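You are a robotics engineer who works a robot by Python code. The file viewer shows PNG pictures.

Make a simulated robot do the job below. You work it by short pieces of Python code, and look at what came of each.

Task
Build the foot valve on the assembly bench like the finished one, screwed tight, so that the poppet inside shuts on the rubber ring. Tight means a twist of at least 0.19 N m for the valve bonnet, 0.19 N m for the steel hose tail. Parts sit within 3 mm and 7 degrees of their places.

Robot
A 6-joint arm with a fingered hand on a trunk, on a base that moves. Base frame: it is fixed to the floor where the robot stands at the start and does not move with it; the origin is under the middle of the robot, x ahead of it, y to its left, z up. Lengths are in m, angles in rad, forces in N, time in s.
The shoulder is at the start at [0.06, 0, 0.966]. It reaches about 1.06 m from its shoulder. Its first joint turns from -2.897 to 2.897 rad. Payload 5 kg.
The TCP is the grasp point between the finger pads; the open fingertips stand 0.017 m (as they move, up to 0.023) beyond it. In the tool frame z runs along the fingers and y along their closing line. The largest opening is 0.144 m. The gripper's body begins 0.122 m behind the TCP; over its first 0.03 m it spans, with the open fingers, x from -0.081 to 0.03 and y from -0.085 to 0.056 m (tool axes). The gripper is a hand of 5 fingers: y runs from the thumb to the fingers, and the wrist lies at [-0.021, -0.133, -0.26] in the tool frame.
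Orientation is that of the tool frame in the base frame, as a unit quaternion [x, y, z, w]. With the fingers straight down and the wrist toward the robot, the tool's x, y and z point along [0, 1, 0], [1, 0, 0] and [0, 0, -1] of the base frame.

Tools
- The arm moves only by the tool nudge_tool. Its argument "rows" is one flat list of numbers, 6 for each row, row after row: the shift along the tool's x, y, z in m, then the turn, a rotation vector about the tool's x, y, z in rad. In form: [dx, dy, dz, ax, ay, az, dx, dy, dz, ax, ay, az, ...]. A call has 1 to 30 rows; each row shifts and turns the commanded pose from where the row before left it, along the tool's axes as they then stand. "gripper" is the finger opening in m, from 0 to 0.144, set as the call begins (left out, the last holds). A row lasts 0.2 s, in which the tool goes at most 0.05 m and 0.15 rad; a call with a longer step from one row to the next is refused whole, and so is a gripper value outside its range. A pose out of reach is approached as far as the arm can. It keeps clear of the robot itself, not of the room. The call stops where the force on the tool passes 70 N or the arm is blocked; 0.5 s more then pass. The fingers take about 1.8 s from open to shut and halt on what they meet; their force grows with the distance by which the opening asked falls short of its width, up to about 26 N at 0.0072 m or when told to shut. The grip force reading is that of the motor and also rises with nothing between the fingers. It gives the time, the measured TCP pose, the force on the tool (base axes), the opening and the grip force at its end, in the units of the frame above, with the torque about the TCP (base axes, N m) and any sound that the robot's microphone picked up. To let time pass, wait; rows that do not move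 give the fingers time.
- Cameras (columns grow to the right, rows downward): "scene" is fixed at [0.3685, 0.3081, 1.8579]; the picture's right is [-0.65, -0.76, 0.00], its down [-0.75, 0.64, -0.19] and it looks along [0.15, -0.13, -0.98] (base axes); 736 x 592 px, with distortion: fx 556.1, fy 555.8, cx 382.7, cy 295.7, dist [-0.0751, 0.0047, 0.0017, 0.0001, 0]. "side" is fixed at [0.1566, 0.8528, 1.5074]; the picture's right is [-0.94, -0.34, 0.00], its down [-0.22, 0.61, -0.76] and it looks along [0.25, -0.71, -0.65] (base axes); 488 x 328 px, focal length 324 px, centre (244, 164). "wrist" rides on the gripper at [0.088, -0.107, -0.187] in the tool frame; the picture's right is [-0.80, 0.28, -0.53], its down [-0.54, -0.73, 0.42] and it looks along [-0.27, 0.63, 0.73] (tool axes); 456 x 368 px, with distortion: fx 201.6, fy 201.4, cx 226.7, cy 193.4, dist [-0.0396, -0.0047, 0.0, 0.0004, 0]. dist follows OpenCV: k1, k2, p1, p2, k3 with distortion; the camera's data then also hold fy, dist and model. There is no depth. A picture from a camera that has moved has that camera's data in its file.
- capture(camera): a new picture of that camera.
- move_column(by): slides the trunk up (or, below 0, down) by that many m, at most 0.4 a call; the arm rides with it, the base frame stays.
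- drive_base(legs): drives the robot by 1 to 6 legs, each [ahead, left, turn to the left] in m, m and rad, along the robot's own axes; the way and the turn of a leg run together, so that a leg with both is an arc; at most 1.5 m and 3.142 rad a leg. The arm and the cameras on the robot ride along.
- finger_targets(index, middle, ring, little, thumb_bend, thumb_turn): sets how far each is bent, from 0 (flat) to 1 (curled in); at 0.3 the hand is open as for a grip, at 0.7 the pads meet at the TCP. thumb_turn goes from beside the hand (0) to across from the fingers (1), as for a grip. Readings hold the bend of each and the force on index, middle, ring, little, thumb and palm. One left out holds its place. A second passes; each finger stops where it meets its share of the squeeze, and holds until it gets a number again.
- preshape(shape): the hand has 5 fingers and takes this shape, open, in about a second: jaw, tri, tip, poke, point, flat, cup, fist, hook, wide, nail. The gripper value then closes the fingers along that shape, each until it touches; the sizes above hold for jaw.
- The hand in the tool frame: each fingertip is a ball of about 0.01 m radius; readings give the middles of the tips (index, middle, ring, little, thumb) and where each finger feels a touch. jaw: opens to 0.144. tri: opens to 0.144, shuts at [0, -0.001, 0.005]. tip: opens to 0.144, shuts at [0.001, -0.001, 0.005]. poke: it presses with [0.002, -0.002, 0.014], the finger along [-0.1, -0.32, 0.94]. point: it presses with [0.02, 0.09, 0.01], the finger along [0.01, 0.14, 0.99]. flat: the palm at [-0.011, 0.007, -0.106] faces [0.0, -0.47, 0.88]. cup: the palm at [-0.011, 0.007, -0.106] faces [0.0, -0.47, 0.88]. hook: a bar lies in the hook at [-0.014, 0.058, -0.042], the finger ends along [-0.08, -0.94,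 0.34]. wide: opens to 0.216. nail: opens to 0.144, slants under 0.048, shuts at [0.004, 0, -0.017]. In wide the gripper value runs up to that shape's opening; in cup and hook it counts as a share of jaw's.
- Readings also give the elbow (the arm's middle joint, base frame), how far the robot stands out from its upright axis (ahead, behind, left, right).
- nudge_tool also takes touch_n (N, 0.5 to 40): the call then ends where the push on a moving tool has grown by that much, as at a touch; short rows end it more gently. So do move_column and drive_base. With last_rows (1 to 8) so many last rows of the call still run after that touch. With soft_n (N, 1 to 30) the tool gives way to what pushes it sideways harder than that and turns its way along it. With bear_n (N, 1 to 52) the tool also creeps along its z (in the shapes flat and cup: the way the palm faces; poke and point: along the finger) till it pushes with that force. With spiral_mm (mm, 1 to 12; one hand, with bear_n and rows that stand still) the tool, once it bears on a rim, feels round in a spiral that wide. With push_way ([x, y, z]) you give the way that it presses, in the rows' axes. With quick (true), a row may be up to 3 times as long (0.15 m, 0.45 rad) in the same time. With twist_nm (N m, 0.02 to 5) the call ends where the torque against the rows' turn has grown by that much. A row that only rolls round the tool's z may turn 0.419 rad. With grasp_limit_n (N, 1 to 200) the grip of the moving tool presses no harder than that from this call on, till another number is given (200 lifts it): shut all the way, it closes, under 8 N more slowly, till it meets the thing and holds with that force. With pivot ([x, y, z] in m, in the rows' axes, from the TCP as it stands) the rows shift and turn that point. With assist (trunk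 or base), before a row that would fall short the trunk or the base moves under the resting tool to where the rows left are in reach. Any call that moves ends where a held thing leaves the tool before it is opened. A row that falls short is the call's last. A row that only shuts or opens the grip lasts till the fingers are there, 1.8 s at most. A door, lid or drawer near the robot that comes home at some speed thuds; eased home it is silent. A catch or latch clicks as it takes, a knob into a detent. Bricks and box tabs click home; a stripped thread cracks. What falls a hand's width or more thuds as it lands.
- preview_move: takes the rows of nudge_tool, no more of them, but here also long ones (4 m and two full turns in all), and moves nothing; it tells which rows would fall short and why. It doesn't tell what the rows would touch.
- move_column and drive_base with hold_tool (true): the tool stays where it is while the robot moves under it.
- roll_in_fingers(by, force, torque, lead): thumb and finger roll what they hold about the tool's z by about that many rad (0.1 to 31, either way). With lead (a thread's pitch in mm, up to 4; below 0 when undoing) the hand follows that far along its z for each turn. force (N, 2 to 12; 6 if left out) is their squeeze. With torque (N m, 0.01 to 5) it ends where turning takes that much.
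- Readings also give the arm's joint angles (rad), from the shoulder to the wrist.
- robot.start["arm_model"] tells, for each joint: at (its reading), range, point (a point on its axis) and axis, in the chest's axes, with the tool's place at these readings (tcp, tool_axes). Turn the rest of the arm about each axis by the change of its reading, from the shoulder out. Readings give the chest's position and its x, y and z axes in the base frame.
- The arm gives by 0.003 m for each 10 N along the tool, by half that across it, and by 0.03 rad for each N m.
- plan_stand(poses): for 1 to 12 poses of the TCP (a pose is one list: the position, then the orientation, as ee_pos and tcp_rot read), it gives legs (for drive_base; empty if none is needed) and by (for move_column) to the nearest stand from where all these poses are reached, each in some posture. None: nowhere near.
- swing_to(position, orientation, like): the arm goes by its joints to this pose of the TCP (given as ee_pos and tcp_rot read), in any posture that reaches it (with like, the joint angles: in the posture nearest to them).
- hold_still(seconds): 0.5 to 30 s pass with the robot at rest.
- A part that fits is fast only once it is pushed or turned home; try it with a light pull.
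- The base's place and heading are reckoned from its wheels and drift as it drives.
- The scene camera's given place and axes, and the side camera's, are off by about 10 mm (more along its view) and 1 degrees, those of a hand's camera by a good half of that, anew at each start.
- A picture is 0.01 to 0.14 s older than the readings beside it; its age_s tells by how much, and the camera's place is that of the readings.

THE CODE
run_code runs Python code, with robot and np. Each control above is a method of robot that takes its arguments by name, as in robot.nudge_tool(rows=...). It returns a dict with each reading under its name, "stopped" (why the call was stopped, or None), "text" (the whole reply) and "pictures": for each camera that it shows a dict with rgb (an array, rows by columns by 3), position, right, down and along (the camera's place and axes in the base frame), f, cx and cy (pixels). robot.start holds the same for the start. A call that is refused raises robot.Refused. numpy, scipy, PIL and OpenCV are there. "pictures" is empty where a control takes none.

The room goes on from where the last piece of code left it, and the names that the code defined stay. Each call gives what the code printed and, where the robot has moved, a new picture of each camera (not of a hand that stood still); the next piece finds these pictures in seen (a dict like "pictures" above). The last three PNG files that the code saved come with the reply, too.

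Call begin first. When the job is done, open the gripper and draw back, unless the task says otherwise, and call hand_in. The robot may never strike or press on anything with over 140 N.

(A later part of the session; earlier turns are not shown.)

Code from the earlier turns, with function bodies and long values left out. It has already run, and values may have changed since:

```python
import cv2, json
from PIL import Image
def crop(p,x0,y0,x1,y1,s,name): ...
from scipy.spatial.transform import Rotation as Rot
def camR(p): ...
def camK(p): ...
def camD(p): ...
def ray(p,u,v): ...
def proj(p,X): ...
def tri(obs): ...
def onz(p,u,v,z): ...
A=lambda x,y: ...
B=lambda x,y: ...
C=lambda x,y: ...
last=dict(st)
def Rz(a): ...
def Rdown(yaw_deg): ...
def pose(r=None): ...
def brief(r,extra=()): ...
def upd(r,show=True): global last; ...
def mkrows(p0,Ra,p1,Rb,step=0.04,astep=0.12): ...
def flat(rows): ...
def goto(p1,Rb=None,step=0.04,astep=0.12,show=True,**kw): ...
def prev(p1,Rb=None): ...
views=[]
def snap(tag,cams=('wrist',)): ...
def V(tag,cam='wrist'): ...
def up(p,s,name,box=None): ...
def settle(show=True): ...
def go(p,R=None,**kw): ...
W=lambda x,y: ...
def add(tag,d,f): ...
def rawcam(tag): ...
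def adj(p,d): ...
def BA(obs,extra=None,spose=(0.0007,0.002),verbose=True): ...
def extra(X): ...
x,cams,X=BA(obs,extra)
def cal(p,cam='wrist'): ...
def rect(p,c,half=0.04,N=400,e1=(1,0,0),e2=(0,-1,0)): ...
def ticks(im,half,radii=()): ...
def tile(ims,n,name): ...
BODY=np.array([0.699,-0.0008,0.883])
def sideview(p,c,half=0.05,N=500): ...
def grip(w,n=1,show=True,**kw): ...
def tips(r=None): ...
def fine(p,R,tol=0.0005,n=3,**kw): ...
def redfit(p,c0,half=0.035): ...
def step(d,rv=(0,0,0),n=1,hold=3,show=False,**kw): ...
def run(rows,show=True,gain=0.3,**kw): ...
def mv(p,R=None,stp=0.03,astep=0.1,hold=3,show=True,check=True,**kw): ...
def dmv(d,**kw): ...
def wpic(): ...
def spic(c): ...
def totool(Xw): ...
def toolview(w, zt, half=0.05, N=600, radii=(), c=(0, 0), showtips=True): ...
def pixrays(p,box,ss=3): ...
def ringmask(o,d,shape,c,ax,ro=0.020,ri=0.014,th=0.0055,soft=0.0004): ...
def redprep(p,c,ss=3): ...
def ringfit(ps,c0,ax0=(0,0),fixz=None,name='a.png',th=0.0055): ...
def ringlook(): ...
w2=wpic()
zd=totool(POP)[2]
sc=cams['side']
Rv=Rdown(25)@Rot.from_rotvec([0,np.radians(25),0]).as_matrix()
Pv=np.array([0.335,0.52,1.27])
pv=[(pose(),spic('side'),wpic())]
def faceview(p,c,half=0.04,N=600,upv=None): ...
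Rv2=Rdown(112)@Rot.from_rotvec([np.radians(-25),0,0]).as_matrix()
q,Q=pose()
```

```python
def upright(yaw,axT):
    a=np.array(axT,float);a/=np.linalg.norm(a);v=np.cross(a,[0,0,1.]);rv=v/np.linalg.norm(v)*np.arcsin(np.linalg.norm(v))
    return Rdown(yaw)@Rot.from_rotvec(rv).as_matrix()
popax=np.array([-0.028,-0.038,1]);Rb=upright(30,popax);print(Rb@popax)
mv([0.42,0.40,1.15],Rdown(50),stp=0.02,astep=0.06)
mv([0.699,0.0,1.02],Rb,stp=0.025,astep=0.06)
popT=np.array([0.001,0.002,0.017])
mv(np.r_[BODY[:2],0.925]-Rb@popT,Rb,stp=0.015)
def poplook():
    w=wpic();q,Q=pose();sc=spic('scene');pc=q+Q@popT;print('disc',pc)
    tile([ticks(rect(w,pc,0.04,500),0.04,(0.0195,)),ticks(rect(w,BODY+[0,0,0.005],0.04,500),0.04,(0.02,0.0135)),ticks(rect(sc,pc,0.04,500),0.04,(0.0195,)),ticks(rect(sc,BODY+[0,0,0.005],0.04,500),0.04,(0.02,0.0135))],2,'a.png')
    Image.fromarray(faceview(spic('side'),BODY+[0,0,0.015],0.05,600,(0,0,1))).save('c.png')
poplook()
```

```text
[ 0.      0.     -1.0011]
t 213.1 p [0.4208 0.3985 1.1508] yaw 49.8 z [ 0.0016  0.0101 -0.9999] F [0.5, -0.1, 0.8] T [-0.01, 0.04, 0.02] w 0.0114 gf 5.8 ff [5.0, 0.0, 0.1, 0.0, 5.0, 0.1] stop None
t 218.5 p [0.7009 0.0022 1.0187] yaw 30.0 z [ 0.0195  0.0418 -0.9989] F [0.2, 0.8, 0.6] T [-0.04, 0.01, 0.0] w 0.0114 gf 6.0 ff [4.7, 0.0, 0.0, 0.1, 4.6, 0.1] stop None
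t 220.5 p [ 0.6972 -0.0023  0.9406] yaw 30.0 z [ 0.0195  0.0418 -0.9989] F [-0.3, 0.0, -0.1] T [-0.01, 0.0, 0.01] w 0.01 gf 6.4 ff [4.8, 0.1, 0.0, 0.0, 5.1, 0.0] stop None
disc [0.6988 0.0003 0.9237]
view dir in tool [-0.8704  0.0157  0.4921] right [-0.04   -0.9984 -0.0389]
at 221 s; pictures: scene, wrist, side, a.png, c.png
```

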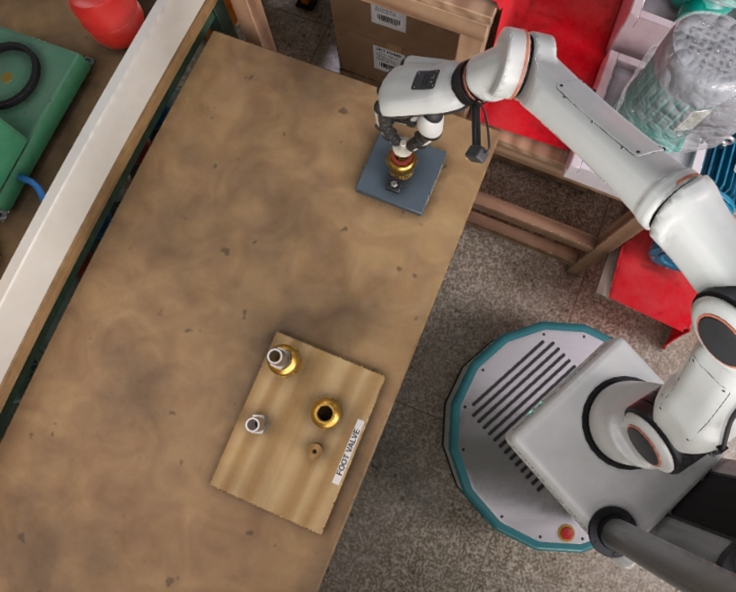

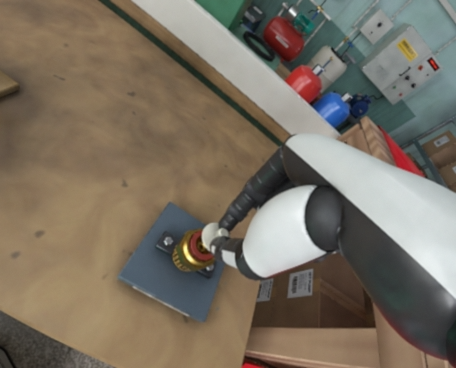

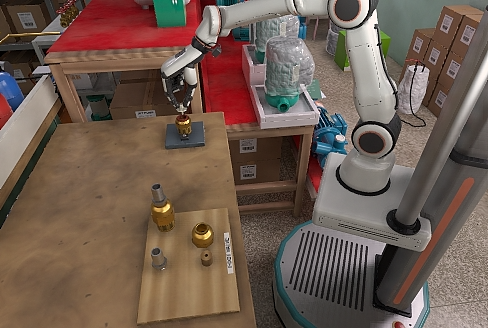

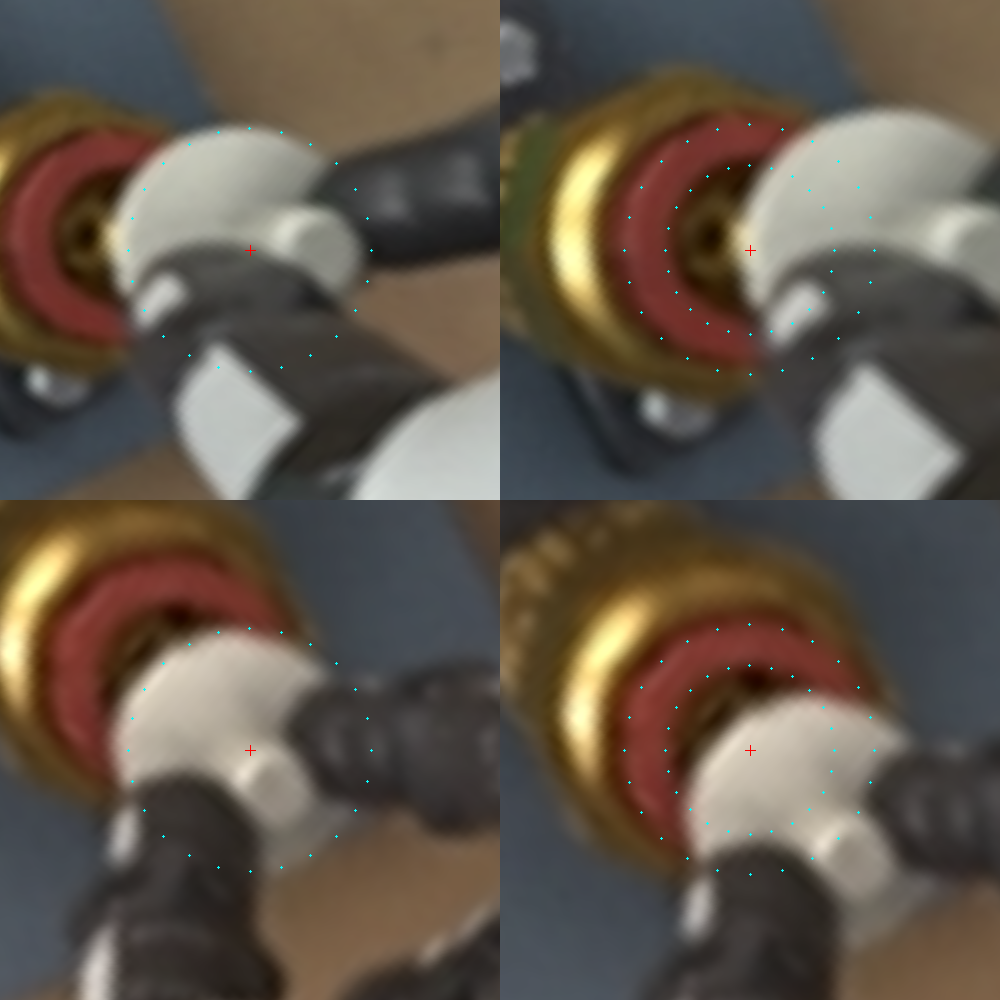

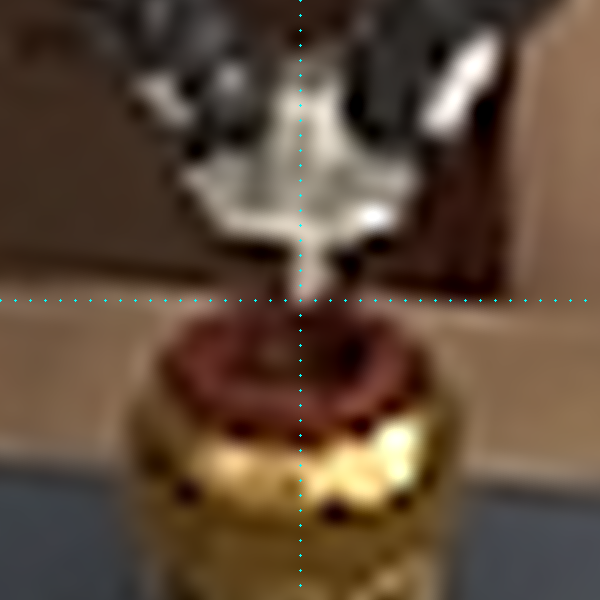

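```python
dmv([0.0012,0.0007,-0.014],stp=0.003,touch_n=2.5)
poplook()
```

```text
t 222.3 p [ 0.699  -0.0009  0.9284] yaw 30.0 z [ 0.0195  0.0418 -0.9989] F [0.4, 0.7, 0.0] T [-0.03, 0.02, -0.02] w 0.01 gf 6.2 ff [4.8, 0.0, 0.0, 0.0, 5.1, 0.1] stop None
disc [0.7006 0.0017 0.9115]
view dir in tool [-0.8704  0.0157  0.4921] right [-0.04   -0.9984 -0.0389]
at 222 s; pictures: scene, wrist, side, a.png, c.png
```

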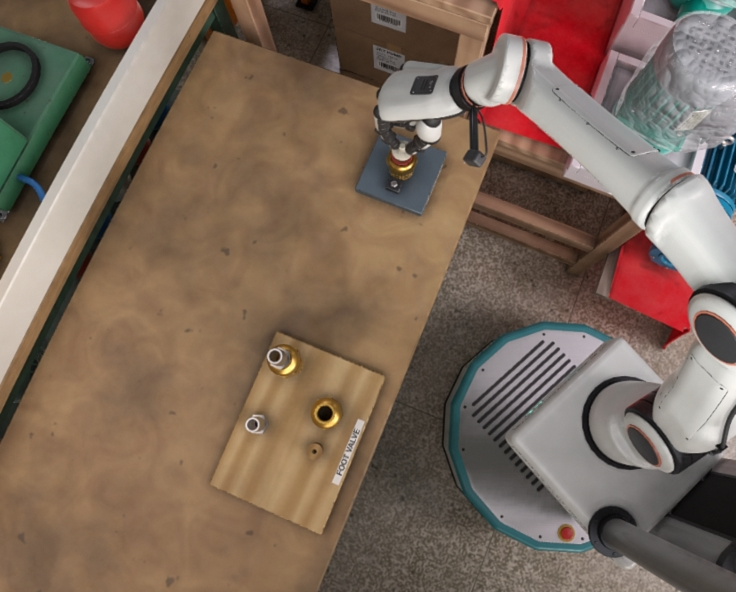

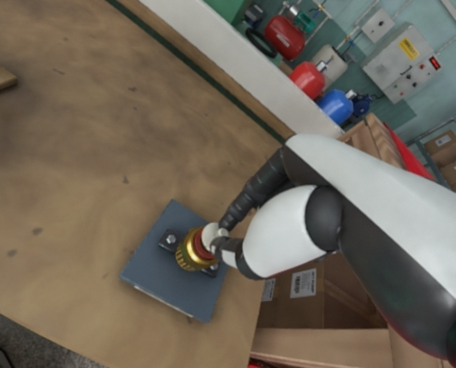

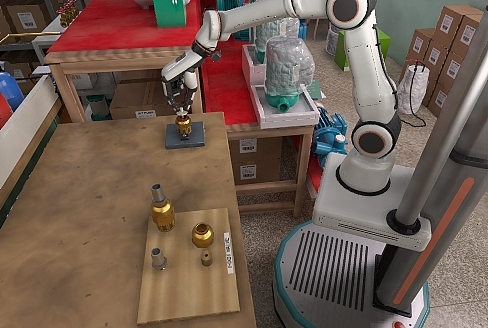

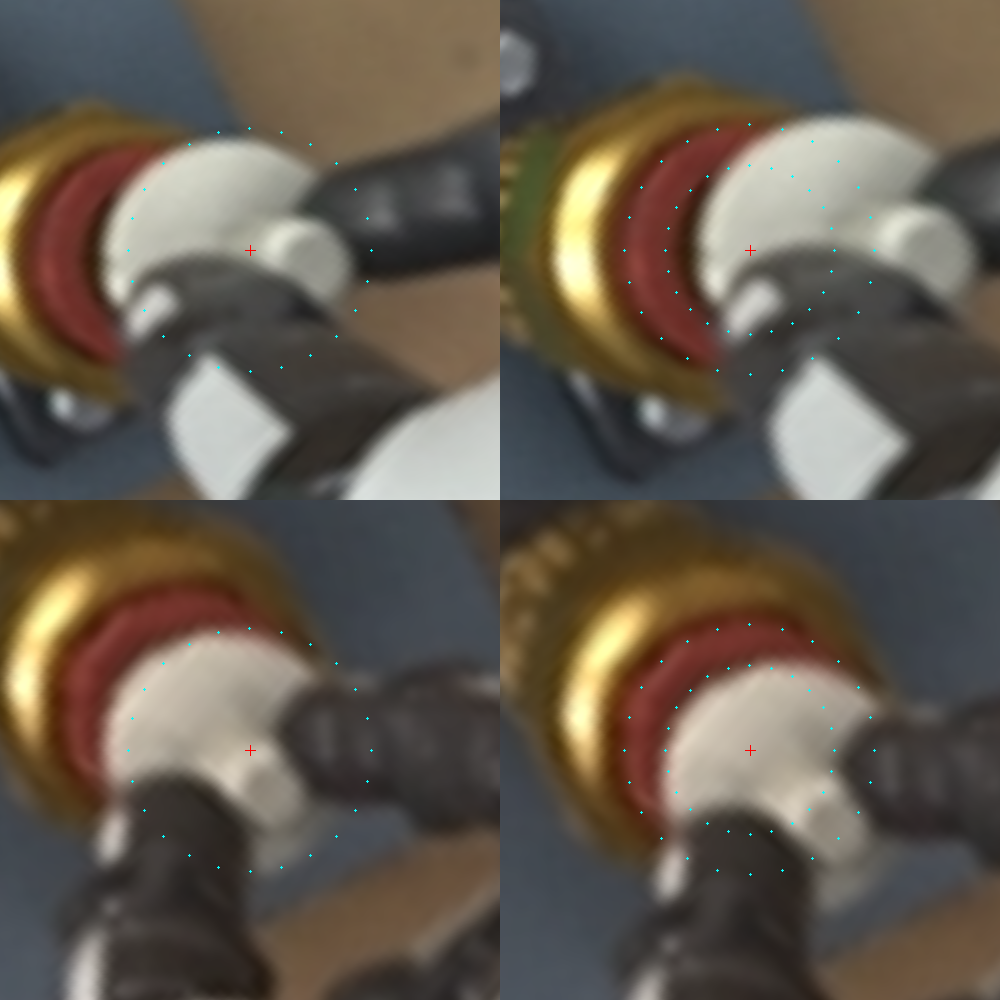

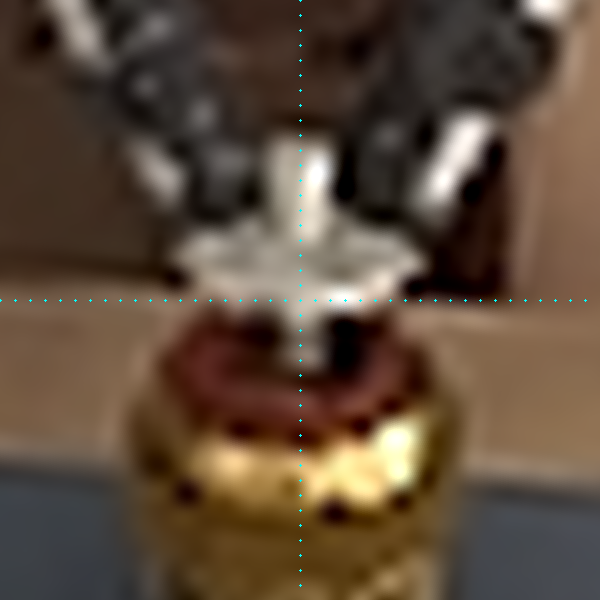

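```python
q,Q=pose();v0=V('b3');vq,vQ=[v for v in views if v['tag']=='b3'][0]['pose']
ms=[(vv['pose'][1].T@(vv['p']['position']-vv['pose'][0]),Rot.from_matrix(vv['pose'][1].T@camR(vv['p']))) for vv in views if vv['cam']=='wrist']
print(np.array([m[0] for m in ms]).std(0))
mpos=np.median([m[0] for m in ms],0);mrot=Rot.concatenate([m[1] for m in ms]).mean().as_matrix()
mpos_c=mpos+mrot@x[:3];mrot_c=mrot@Rot.from_rotvec(x[3:6]).as_matrix()
def wpic():
    global last
    w=cal(robot.capture(camera='wrist')['pictures']['wrist'])
    Q=camR(w)@mrot_c.T;q=w['position']-Q@mpos_c
    last=dict(last);last['ee_pos']=list(q);last['tcp_rot']=list(Rot.from_matrix(Q).as_quat());w['tool']=(q,Q)
    return w
dmv([0.0006,0.0003,0])
r=dmv([0,0,-0.022],stp=0.001,touch_n=2.5,check=False,hold=0)
print(r.get('touch'),tips()[[0,4]])
poplook()
```

```text
[0.0011 0.0008 0.001 ]
t 223.2 p [ 0.699  -0.001   0.9284] yaw 30.0 z [ 0.0195  0.0418 -0.9989] F [0.7, 0.1, -0.6] T [0.04, 0.02, 0.0] w 0.01 gf 6.1 ff [4.8, 0.0, 0.0, 0.1, 5.1, 0.1] stop None
t 228.5 p [ 0.6992 -0.0022  0.9078] yaw 30.0 z [ 0.0195  0.0418 -0.9989] F [0.3, 0.2, 0.3] T [0.01, -0.02, 0.0] w 0.0105 gf 5.7 ff [5.6, 0.0, 0.0, 0.1, 4.6, 0.1] stop stopped in row 23: the force on the tool changed by as much as was asked; the commanded pose now lies on the row's line, as far along as the tool got
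[[0.0021, 0.01, 0.008], None, None, None, [0.0, -0.0073, 0.0052]] [[ 0.0014  0.015   0.0061]
 [-0.0012 -0.0151  0.0037]]
disc [0.7019 0.0004 0.8905]
view dir in tool [-0.8695  0.0177  0.4937] right [-0.0421 -0.9984 -0.0382]
at 228 s; pictures: scene, wrist, side, a.png, c.png
```

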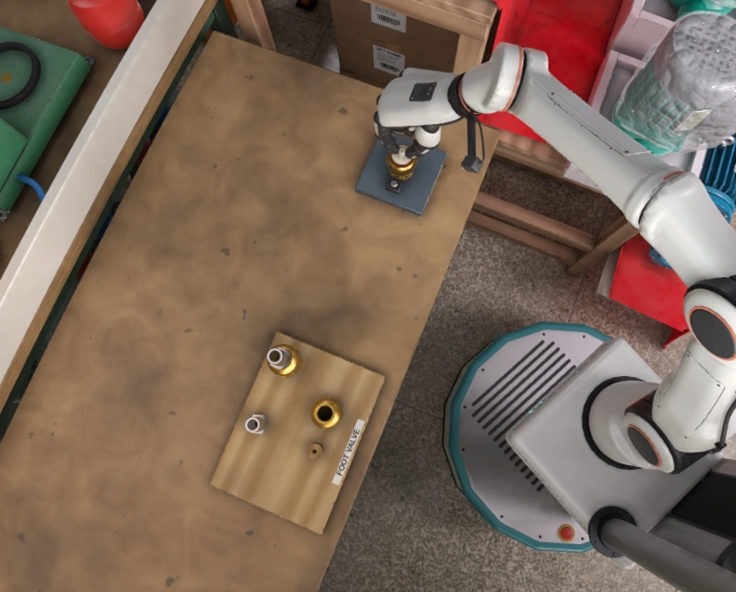

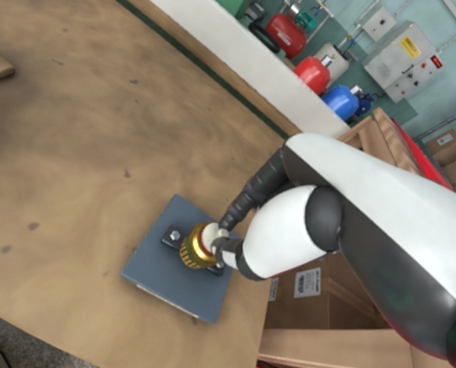

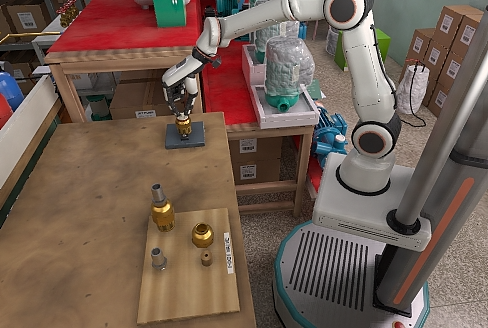

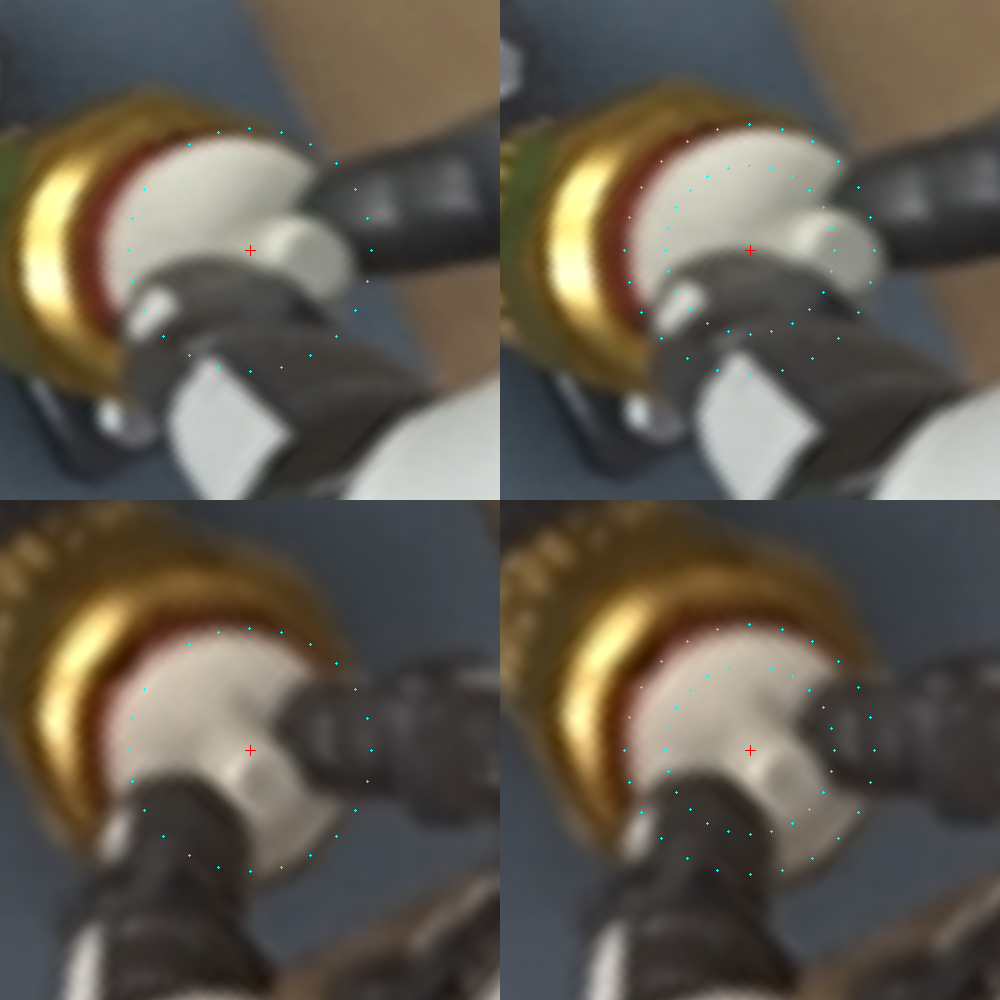

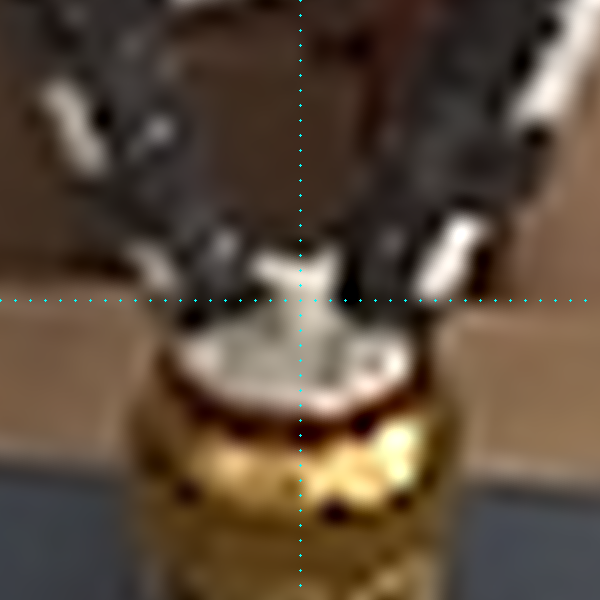

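```python
run([[0]*6]*3,gripper=0.03)
dmv([0,0,0.02],stp=0.005)
dmv([0,0,0.05])
mv([0.60,0.05,0.97],Rdown(-20))
mv([0.57,0.06,0.96],Rdown(-50))
mv([0.565,0.07,0.84],Rdown(-50),stp=0.02);w3=wpic()
tile([sideview(w3,np.r_[BODY[:2],0.88],0.04,600),sideview(w2,np.r_[BODY[:2],0.88],0.04,600),ticks(rect(spic('scene'),BODY+[0,0,0.008],0.04,600),0.04,(0.0195,))],3,'a.png')
```

```text
t 230.2 p [ 0.6992 -0.0022  0.9075] yaw 30.0 z [ 0.0195  0.0418 -0.9989] F [0.2, 0.3, 1.0] T [0.0, -0.02, 0.01] w 0.0301 gf 0.0 ff [0.1, 0.1, 0.0, 0.0, 0.1, 0.1] stop None
t 231.9 p [ 0.699  -0.0024  0.9284] yaw 30.0 z [ 0.0195  0.0418 -0.9989] F [0.1, -0.8, 0.1] T [0.0, 0.0, 0.02] w 0.0301 gf 0.1 ff [0.0, 0.0, 0.0, 0.0, 0.0, 0.1] stop None
t 233.0 p [ 0.6992 -0.0029  0.9774] yaw 30.0 z [ 0.0195  0.0418 -0.9989] F [-0.2, -0.1, -0.8] T [0.01, 0.0, -0.01] w 0.0301 gf 0.0 ff [0.0, 0.0, 0.1, 0.0, 0.0, 0.0] stop None
t 236.0 p [0.6006 0.0491 0.9702] yaw -19.9 z [-0.0018  0.0061 -1.    ] F [-0.4, 0.5, 0.4] T [-0.03, -0.03, 0.0] w 0.0301 gf 0.1 ff [0.0, 0.0, 0.0, 0.0, 0.0, 0.0] stop None
t 237.9 p [0.5706 0.0619 0.9585] yaw -49.8 z [-0.0012 -0.0026 -1.    ] F [1.3, 0.4, -0.1] T [-0.03, 0.02, -0.02] w 0.0301 gf 0.1 ff [0.0, 0.0, 0.1, 0.0, 0.1, 0.0] stop None
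t 240.0 p [0.5638 0.0702 0.8397] yaw -49.9 z [-0.0014  0.0038 -1.    ] F [-0.3, 0.0, 1.0] T [0.0, -0.06, 0.02] w 0.0301 gf 0.2 ff [0.0, 0.0, 0.1, 0.0, 0.0, 0.1] stop None
at 240 s; pictures: scene, wrist, side, a.png
```

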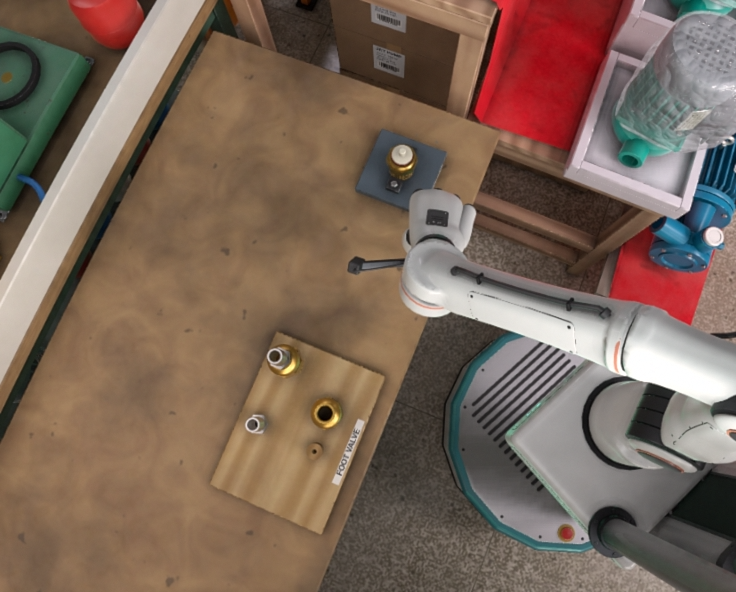

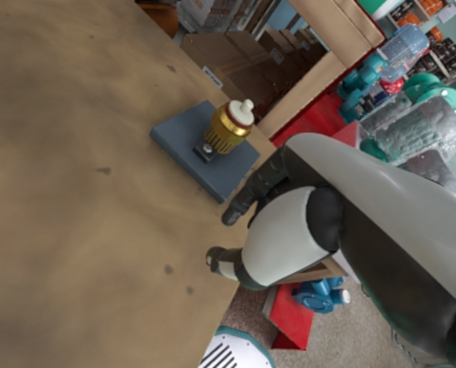

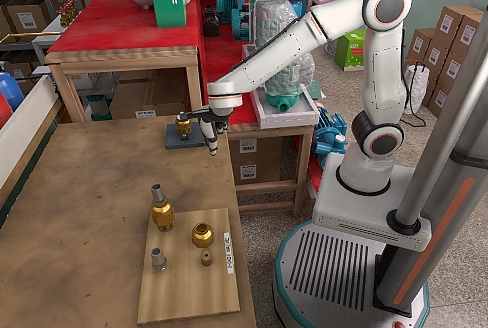

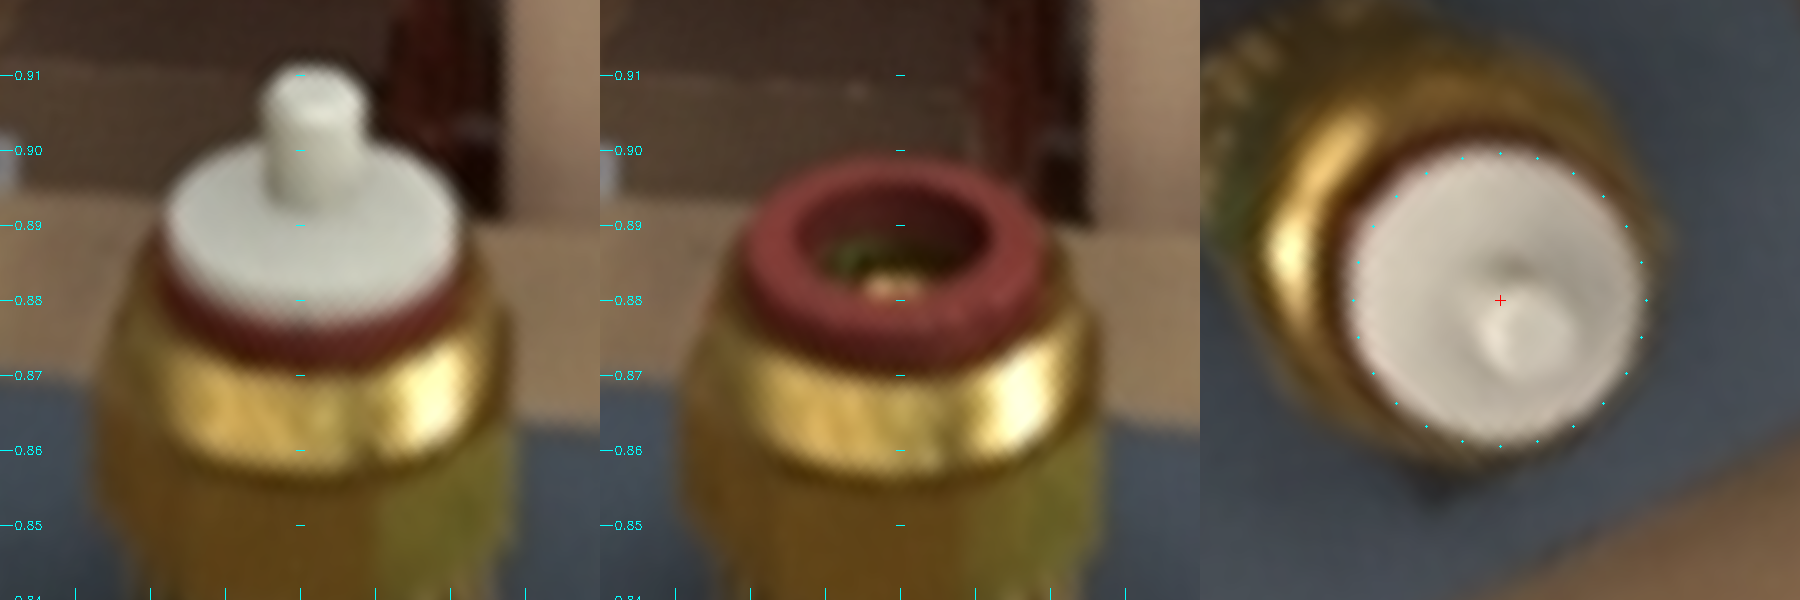

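```python
mv([0.565,0.07,1.0],Rdown(-50))
mv([0.44,0.25,1.03],Rdown(30))
upd(robot.preshape(shape='tri'),False)
run([[0]*6]*3,gripper=0.072,show=False,grasp_limit_n=200);print(tips())
BON=np.array([0.4355,0.4062,0.8594]);Rn=Rdown(75)
mv([0.4355,0.4062,1.03],Rn)
mv([0.4355,0.4062,0.93],Rn,stp=0.02)
w=wpic();print(totool(BON))
tile([ticks(rect(w,BON,0.04,600),0.04,(0.0175,0.0135))],1,'a.png')
```

```text
t 241.9 p [0.5636 0.0713 0.9988] yaw -49.9 z [-0.0014  0.0038 -1.    ] F [0.2, 0.4, 0.2] T [0.02, 0.0, -0.01] w 0.0301 gf 0.0 ff [0.0, 0.0, 0.0, 0.1, 0.0, 0.0] stop None
t 245.4 p [0.4403 0.2502 1.0322] yaw 29.6 z [ 0.  0. -1.] F [-0.8, -0.9, -0.4] T [0.01, 0.0, 0.02] w 0.0301 gf 0.1 ff [0.0, 0.0, 0.0, 0.0, 0.0, 0.1] stop None
[[ 0.0119  0.0457  0.0067]
 [-0.0139  0.0456  0.0045]
 [-0.0353 -0.0102 -0.0785]
 [-0.051  -0.011  -0.0869]
 [-0.0005 -0.0464  0.0039]]
t 250.9 p [0.4385 0.4069 1.0291] yaw 74.9 z [ 0.  0. -1.] F [0.8, 0.4, 0.3] T [-0.01, -0.02, 0.04] w 0.0711 gf 0.0 ff [0.1, 0.0, 0.1, 0.1, 0.0, 0.0] stop None
t 252.6 p [0.436  0.4072 0.9294] yaw 74.8 z [ 0.0003  0.002  -1.    ] F [0.9, -0.1, 0.0] T [0.03, 0.0, -0.03] w 0.0711 gf 0.1 ff [0.1, 0.0, 0.0, 0.0, 0.1, 0.0] stop None
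[-0.0009 -0.0025  0.0719]
at 253 s; pictures: scene, wrist, side, a.png
```

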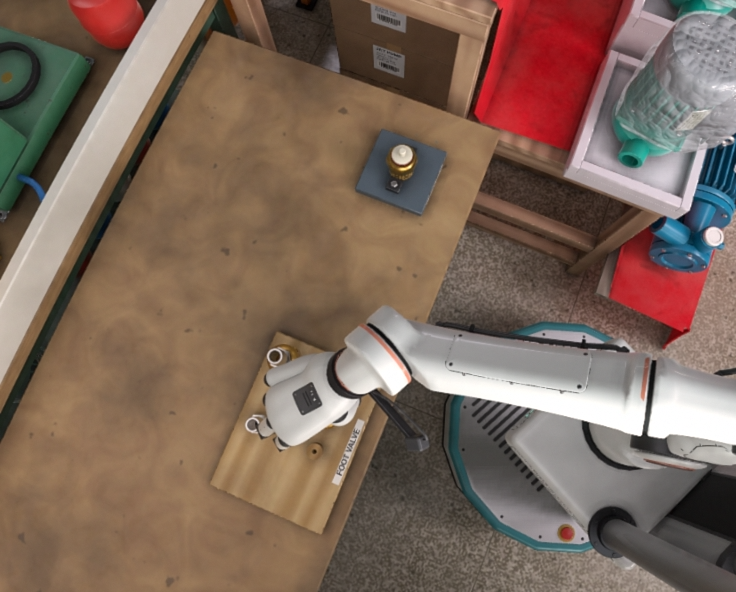

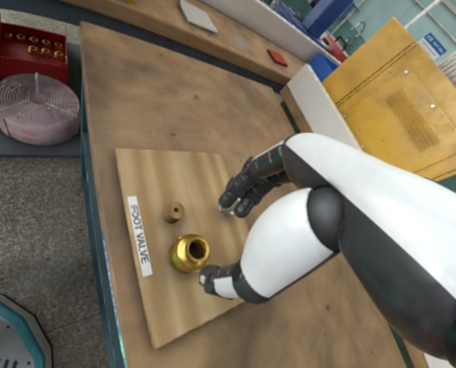

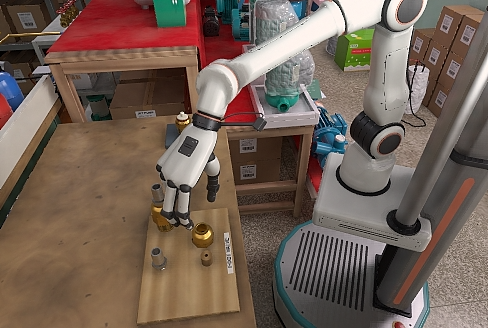

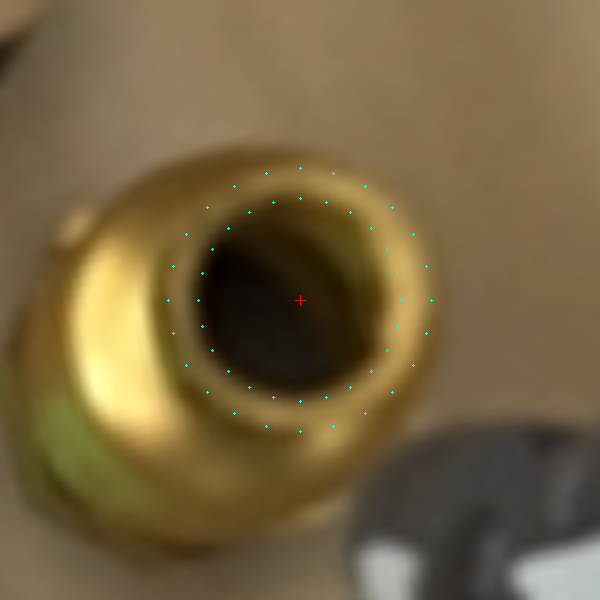

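```python
mv([0.4352,0.4064,0.875],Rn,stp=0.005,touch_n=2.5)
up(spic('side'),8,'b.png',(135,150,245,270))
mv([0.4352,0.4064,0.838],Rn,stp=0.005,touch_n=2.5)
w=wpic();print(totool(BON),tips()[[0,1,4]])
tile([toolview(w,totool(BON)[2],radii=(0.0175,0.0127),half=0.06)],1,'a.png')
up(spic('side'),8,'c.png',(135,150,245,270))
```

```text
t 255.6 p [0.435  0.4061 0.8753] yaw 74.8 z [ 0.0003  0.002  -1.    ] F [-0.5, 0.0, -0.1] T [-0.01, 0.02, -0.04] w 0.0711 gf 0.0 ff [0.0, 0.0, 0.0, 0.0, 0.0, 0.0] stop None
t 258.0 p [0.4361 0.4057 0.8378] yaw 74.8 z [ 0.0003  0.002  -1.    ] F [0.3, 0.3, 0.3] T [0.0, -0.01, 0.02] w 0.0711 gf 0.1 ff [0.1, 0.2, 0.1, 0.1, 0.0, 0.0] stop None
[-0.0003 -0.0004 -0.0201] [[ 0.0119  0.0457  0.0067]
 [-0.0139  0.0456  0.0045]
 [-0.0005 -0.0464  0.0039]]
at 258 s; pictures: scene, wrist, side, b.png, a.png, c.png
```

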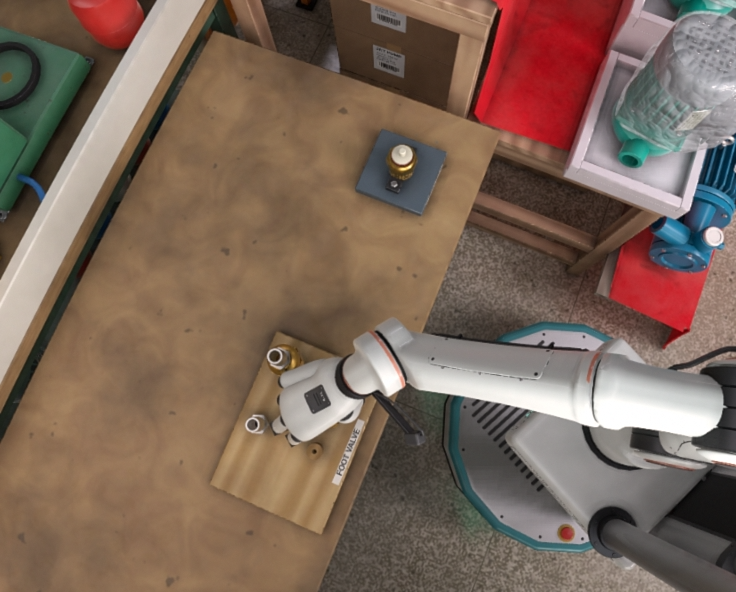

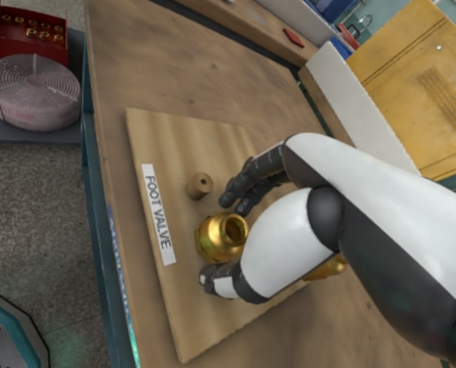

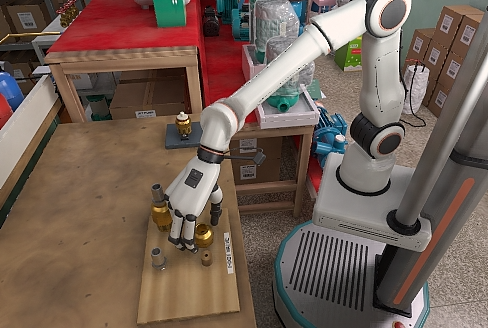

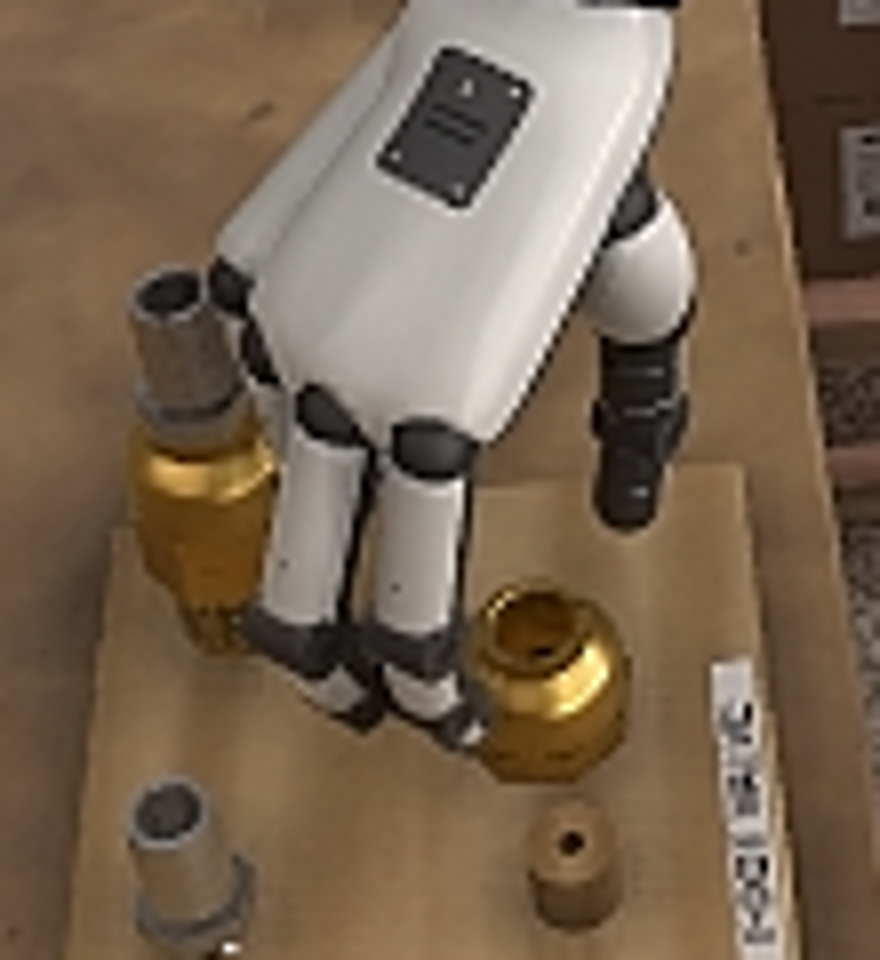

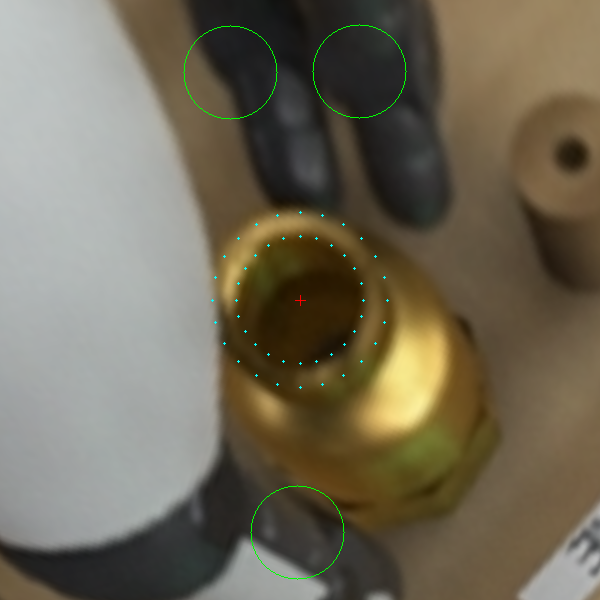

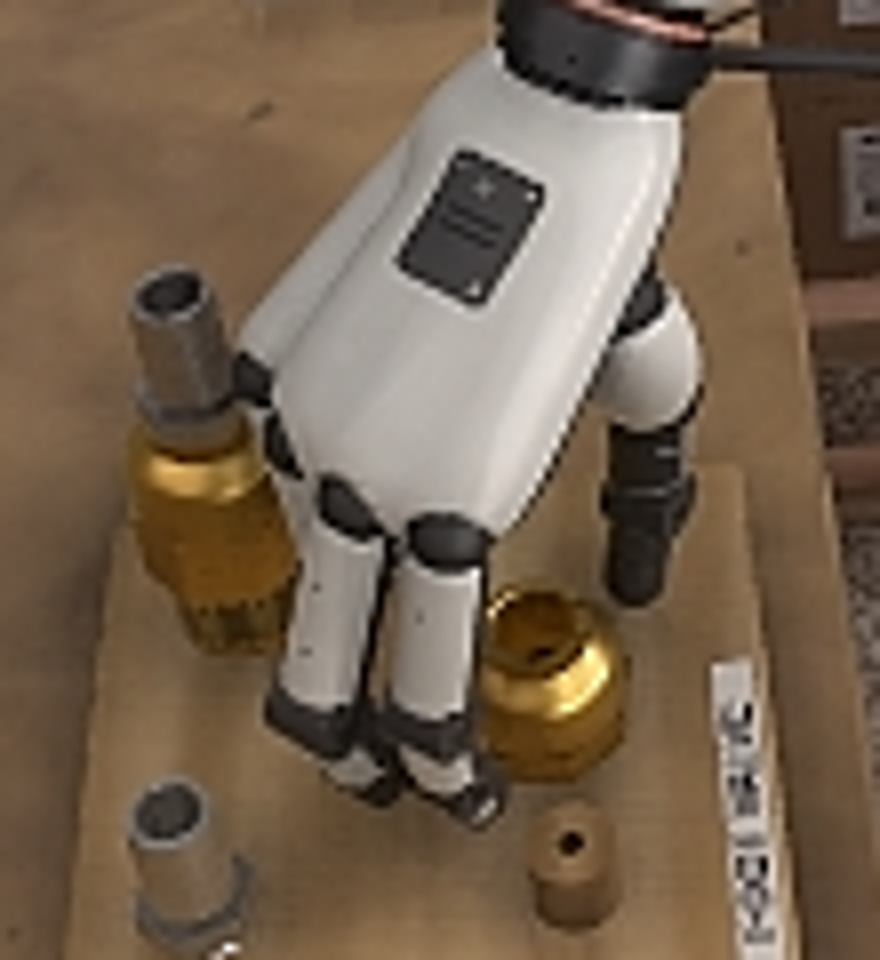

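```python
zb=totool(BON)[2]
r=run([[0]*6]*4,gripper=0.0,grasp_limit_n=16);print(tips()[[0,1,4]],r.get('touch'))
w=wpic();i0=toolview(w,zb,radii=(0.0175,0.0127),half=0.06)
r=run([[0,0,-0.004,0,0,0]]*5+[[0]*6]*4);print(tips()[[0,1,4]],r.get('touch'),r.get('mean force'))
w=wpic();i1=toolview(w,zb,radii=(0.0175,0.0127),half=0.06)
tile([i0,i1],2,'a.png')
up(spic('side'),8,'c.png',(135,150,245,270))
```

```text
t 260.3 p [0.436  0.4056 0.8378] yaw 74.8 z [ 0.  0. -1.] F [-0.3, -0.1, -0.6] T [-0.03, 0.05, -0.01] w 0.0453 gf 15.9 ff [8.7, 7.3, 0.0, 0.0, 15.6, 0.1] stop None
[[ 0.0138  0.0314  0.0059]
 [-0.0125  0.0333  0.0063]
 [-0.0008 -0.0369  0.0036]] [[0.0099, 0.0254, 0.0059], [-0.0116, 0.0247, 0.0059], None, None, [-0.0007, -0.0279, 0.0045]]
t 262.3 p [0.4348 0.4064 0.859 ] yaw 74.8 z [ 0.0003  0.002  -1.    ] F [0.1, -0.1, -2.2] T [-0.01, -0.03, 0.03] w 0.0451 gf 15.7 ff [8.8, 7.0, 0.1, 0.0, 15.2, 0.0] stop None
[[ 0.0138  0.0314  0.0059]
 [-0.0115  0.0325  0.0058]
 [ 0.0013 -0.0368  0.0042]] [[0.0109, 0.0251, 0.0061], [-0.0112, 0.0249, 0.0056], None, None, [0.0007, -0.029, 0.0039]] [-0.36, -0.15, -2.13]
at 262 s; pictures: scene, wrist, side, a.png, c.png
```

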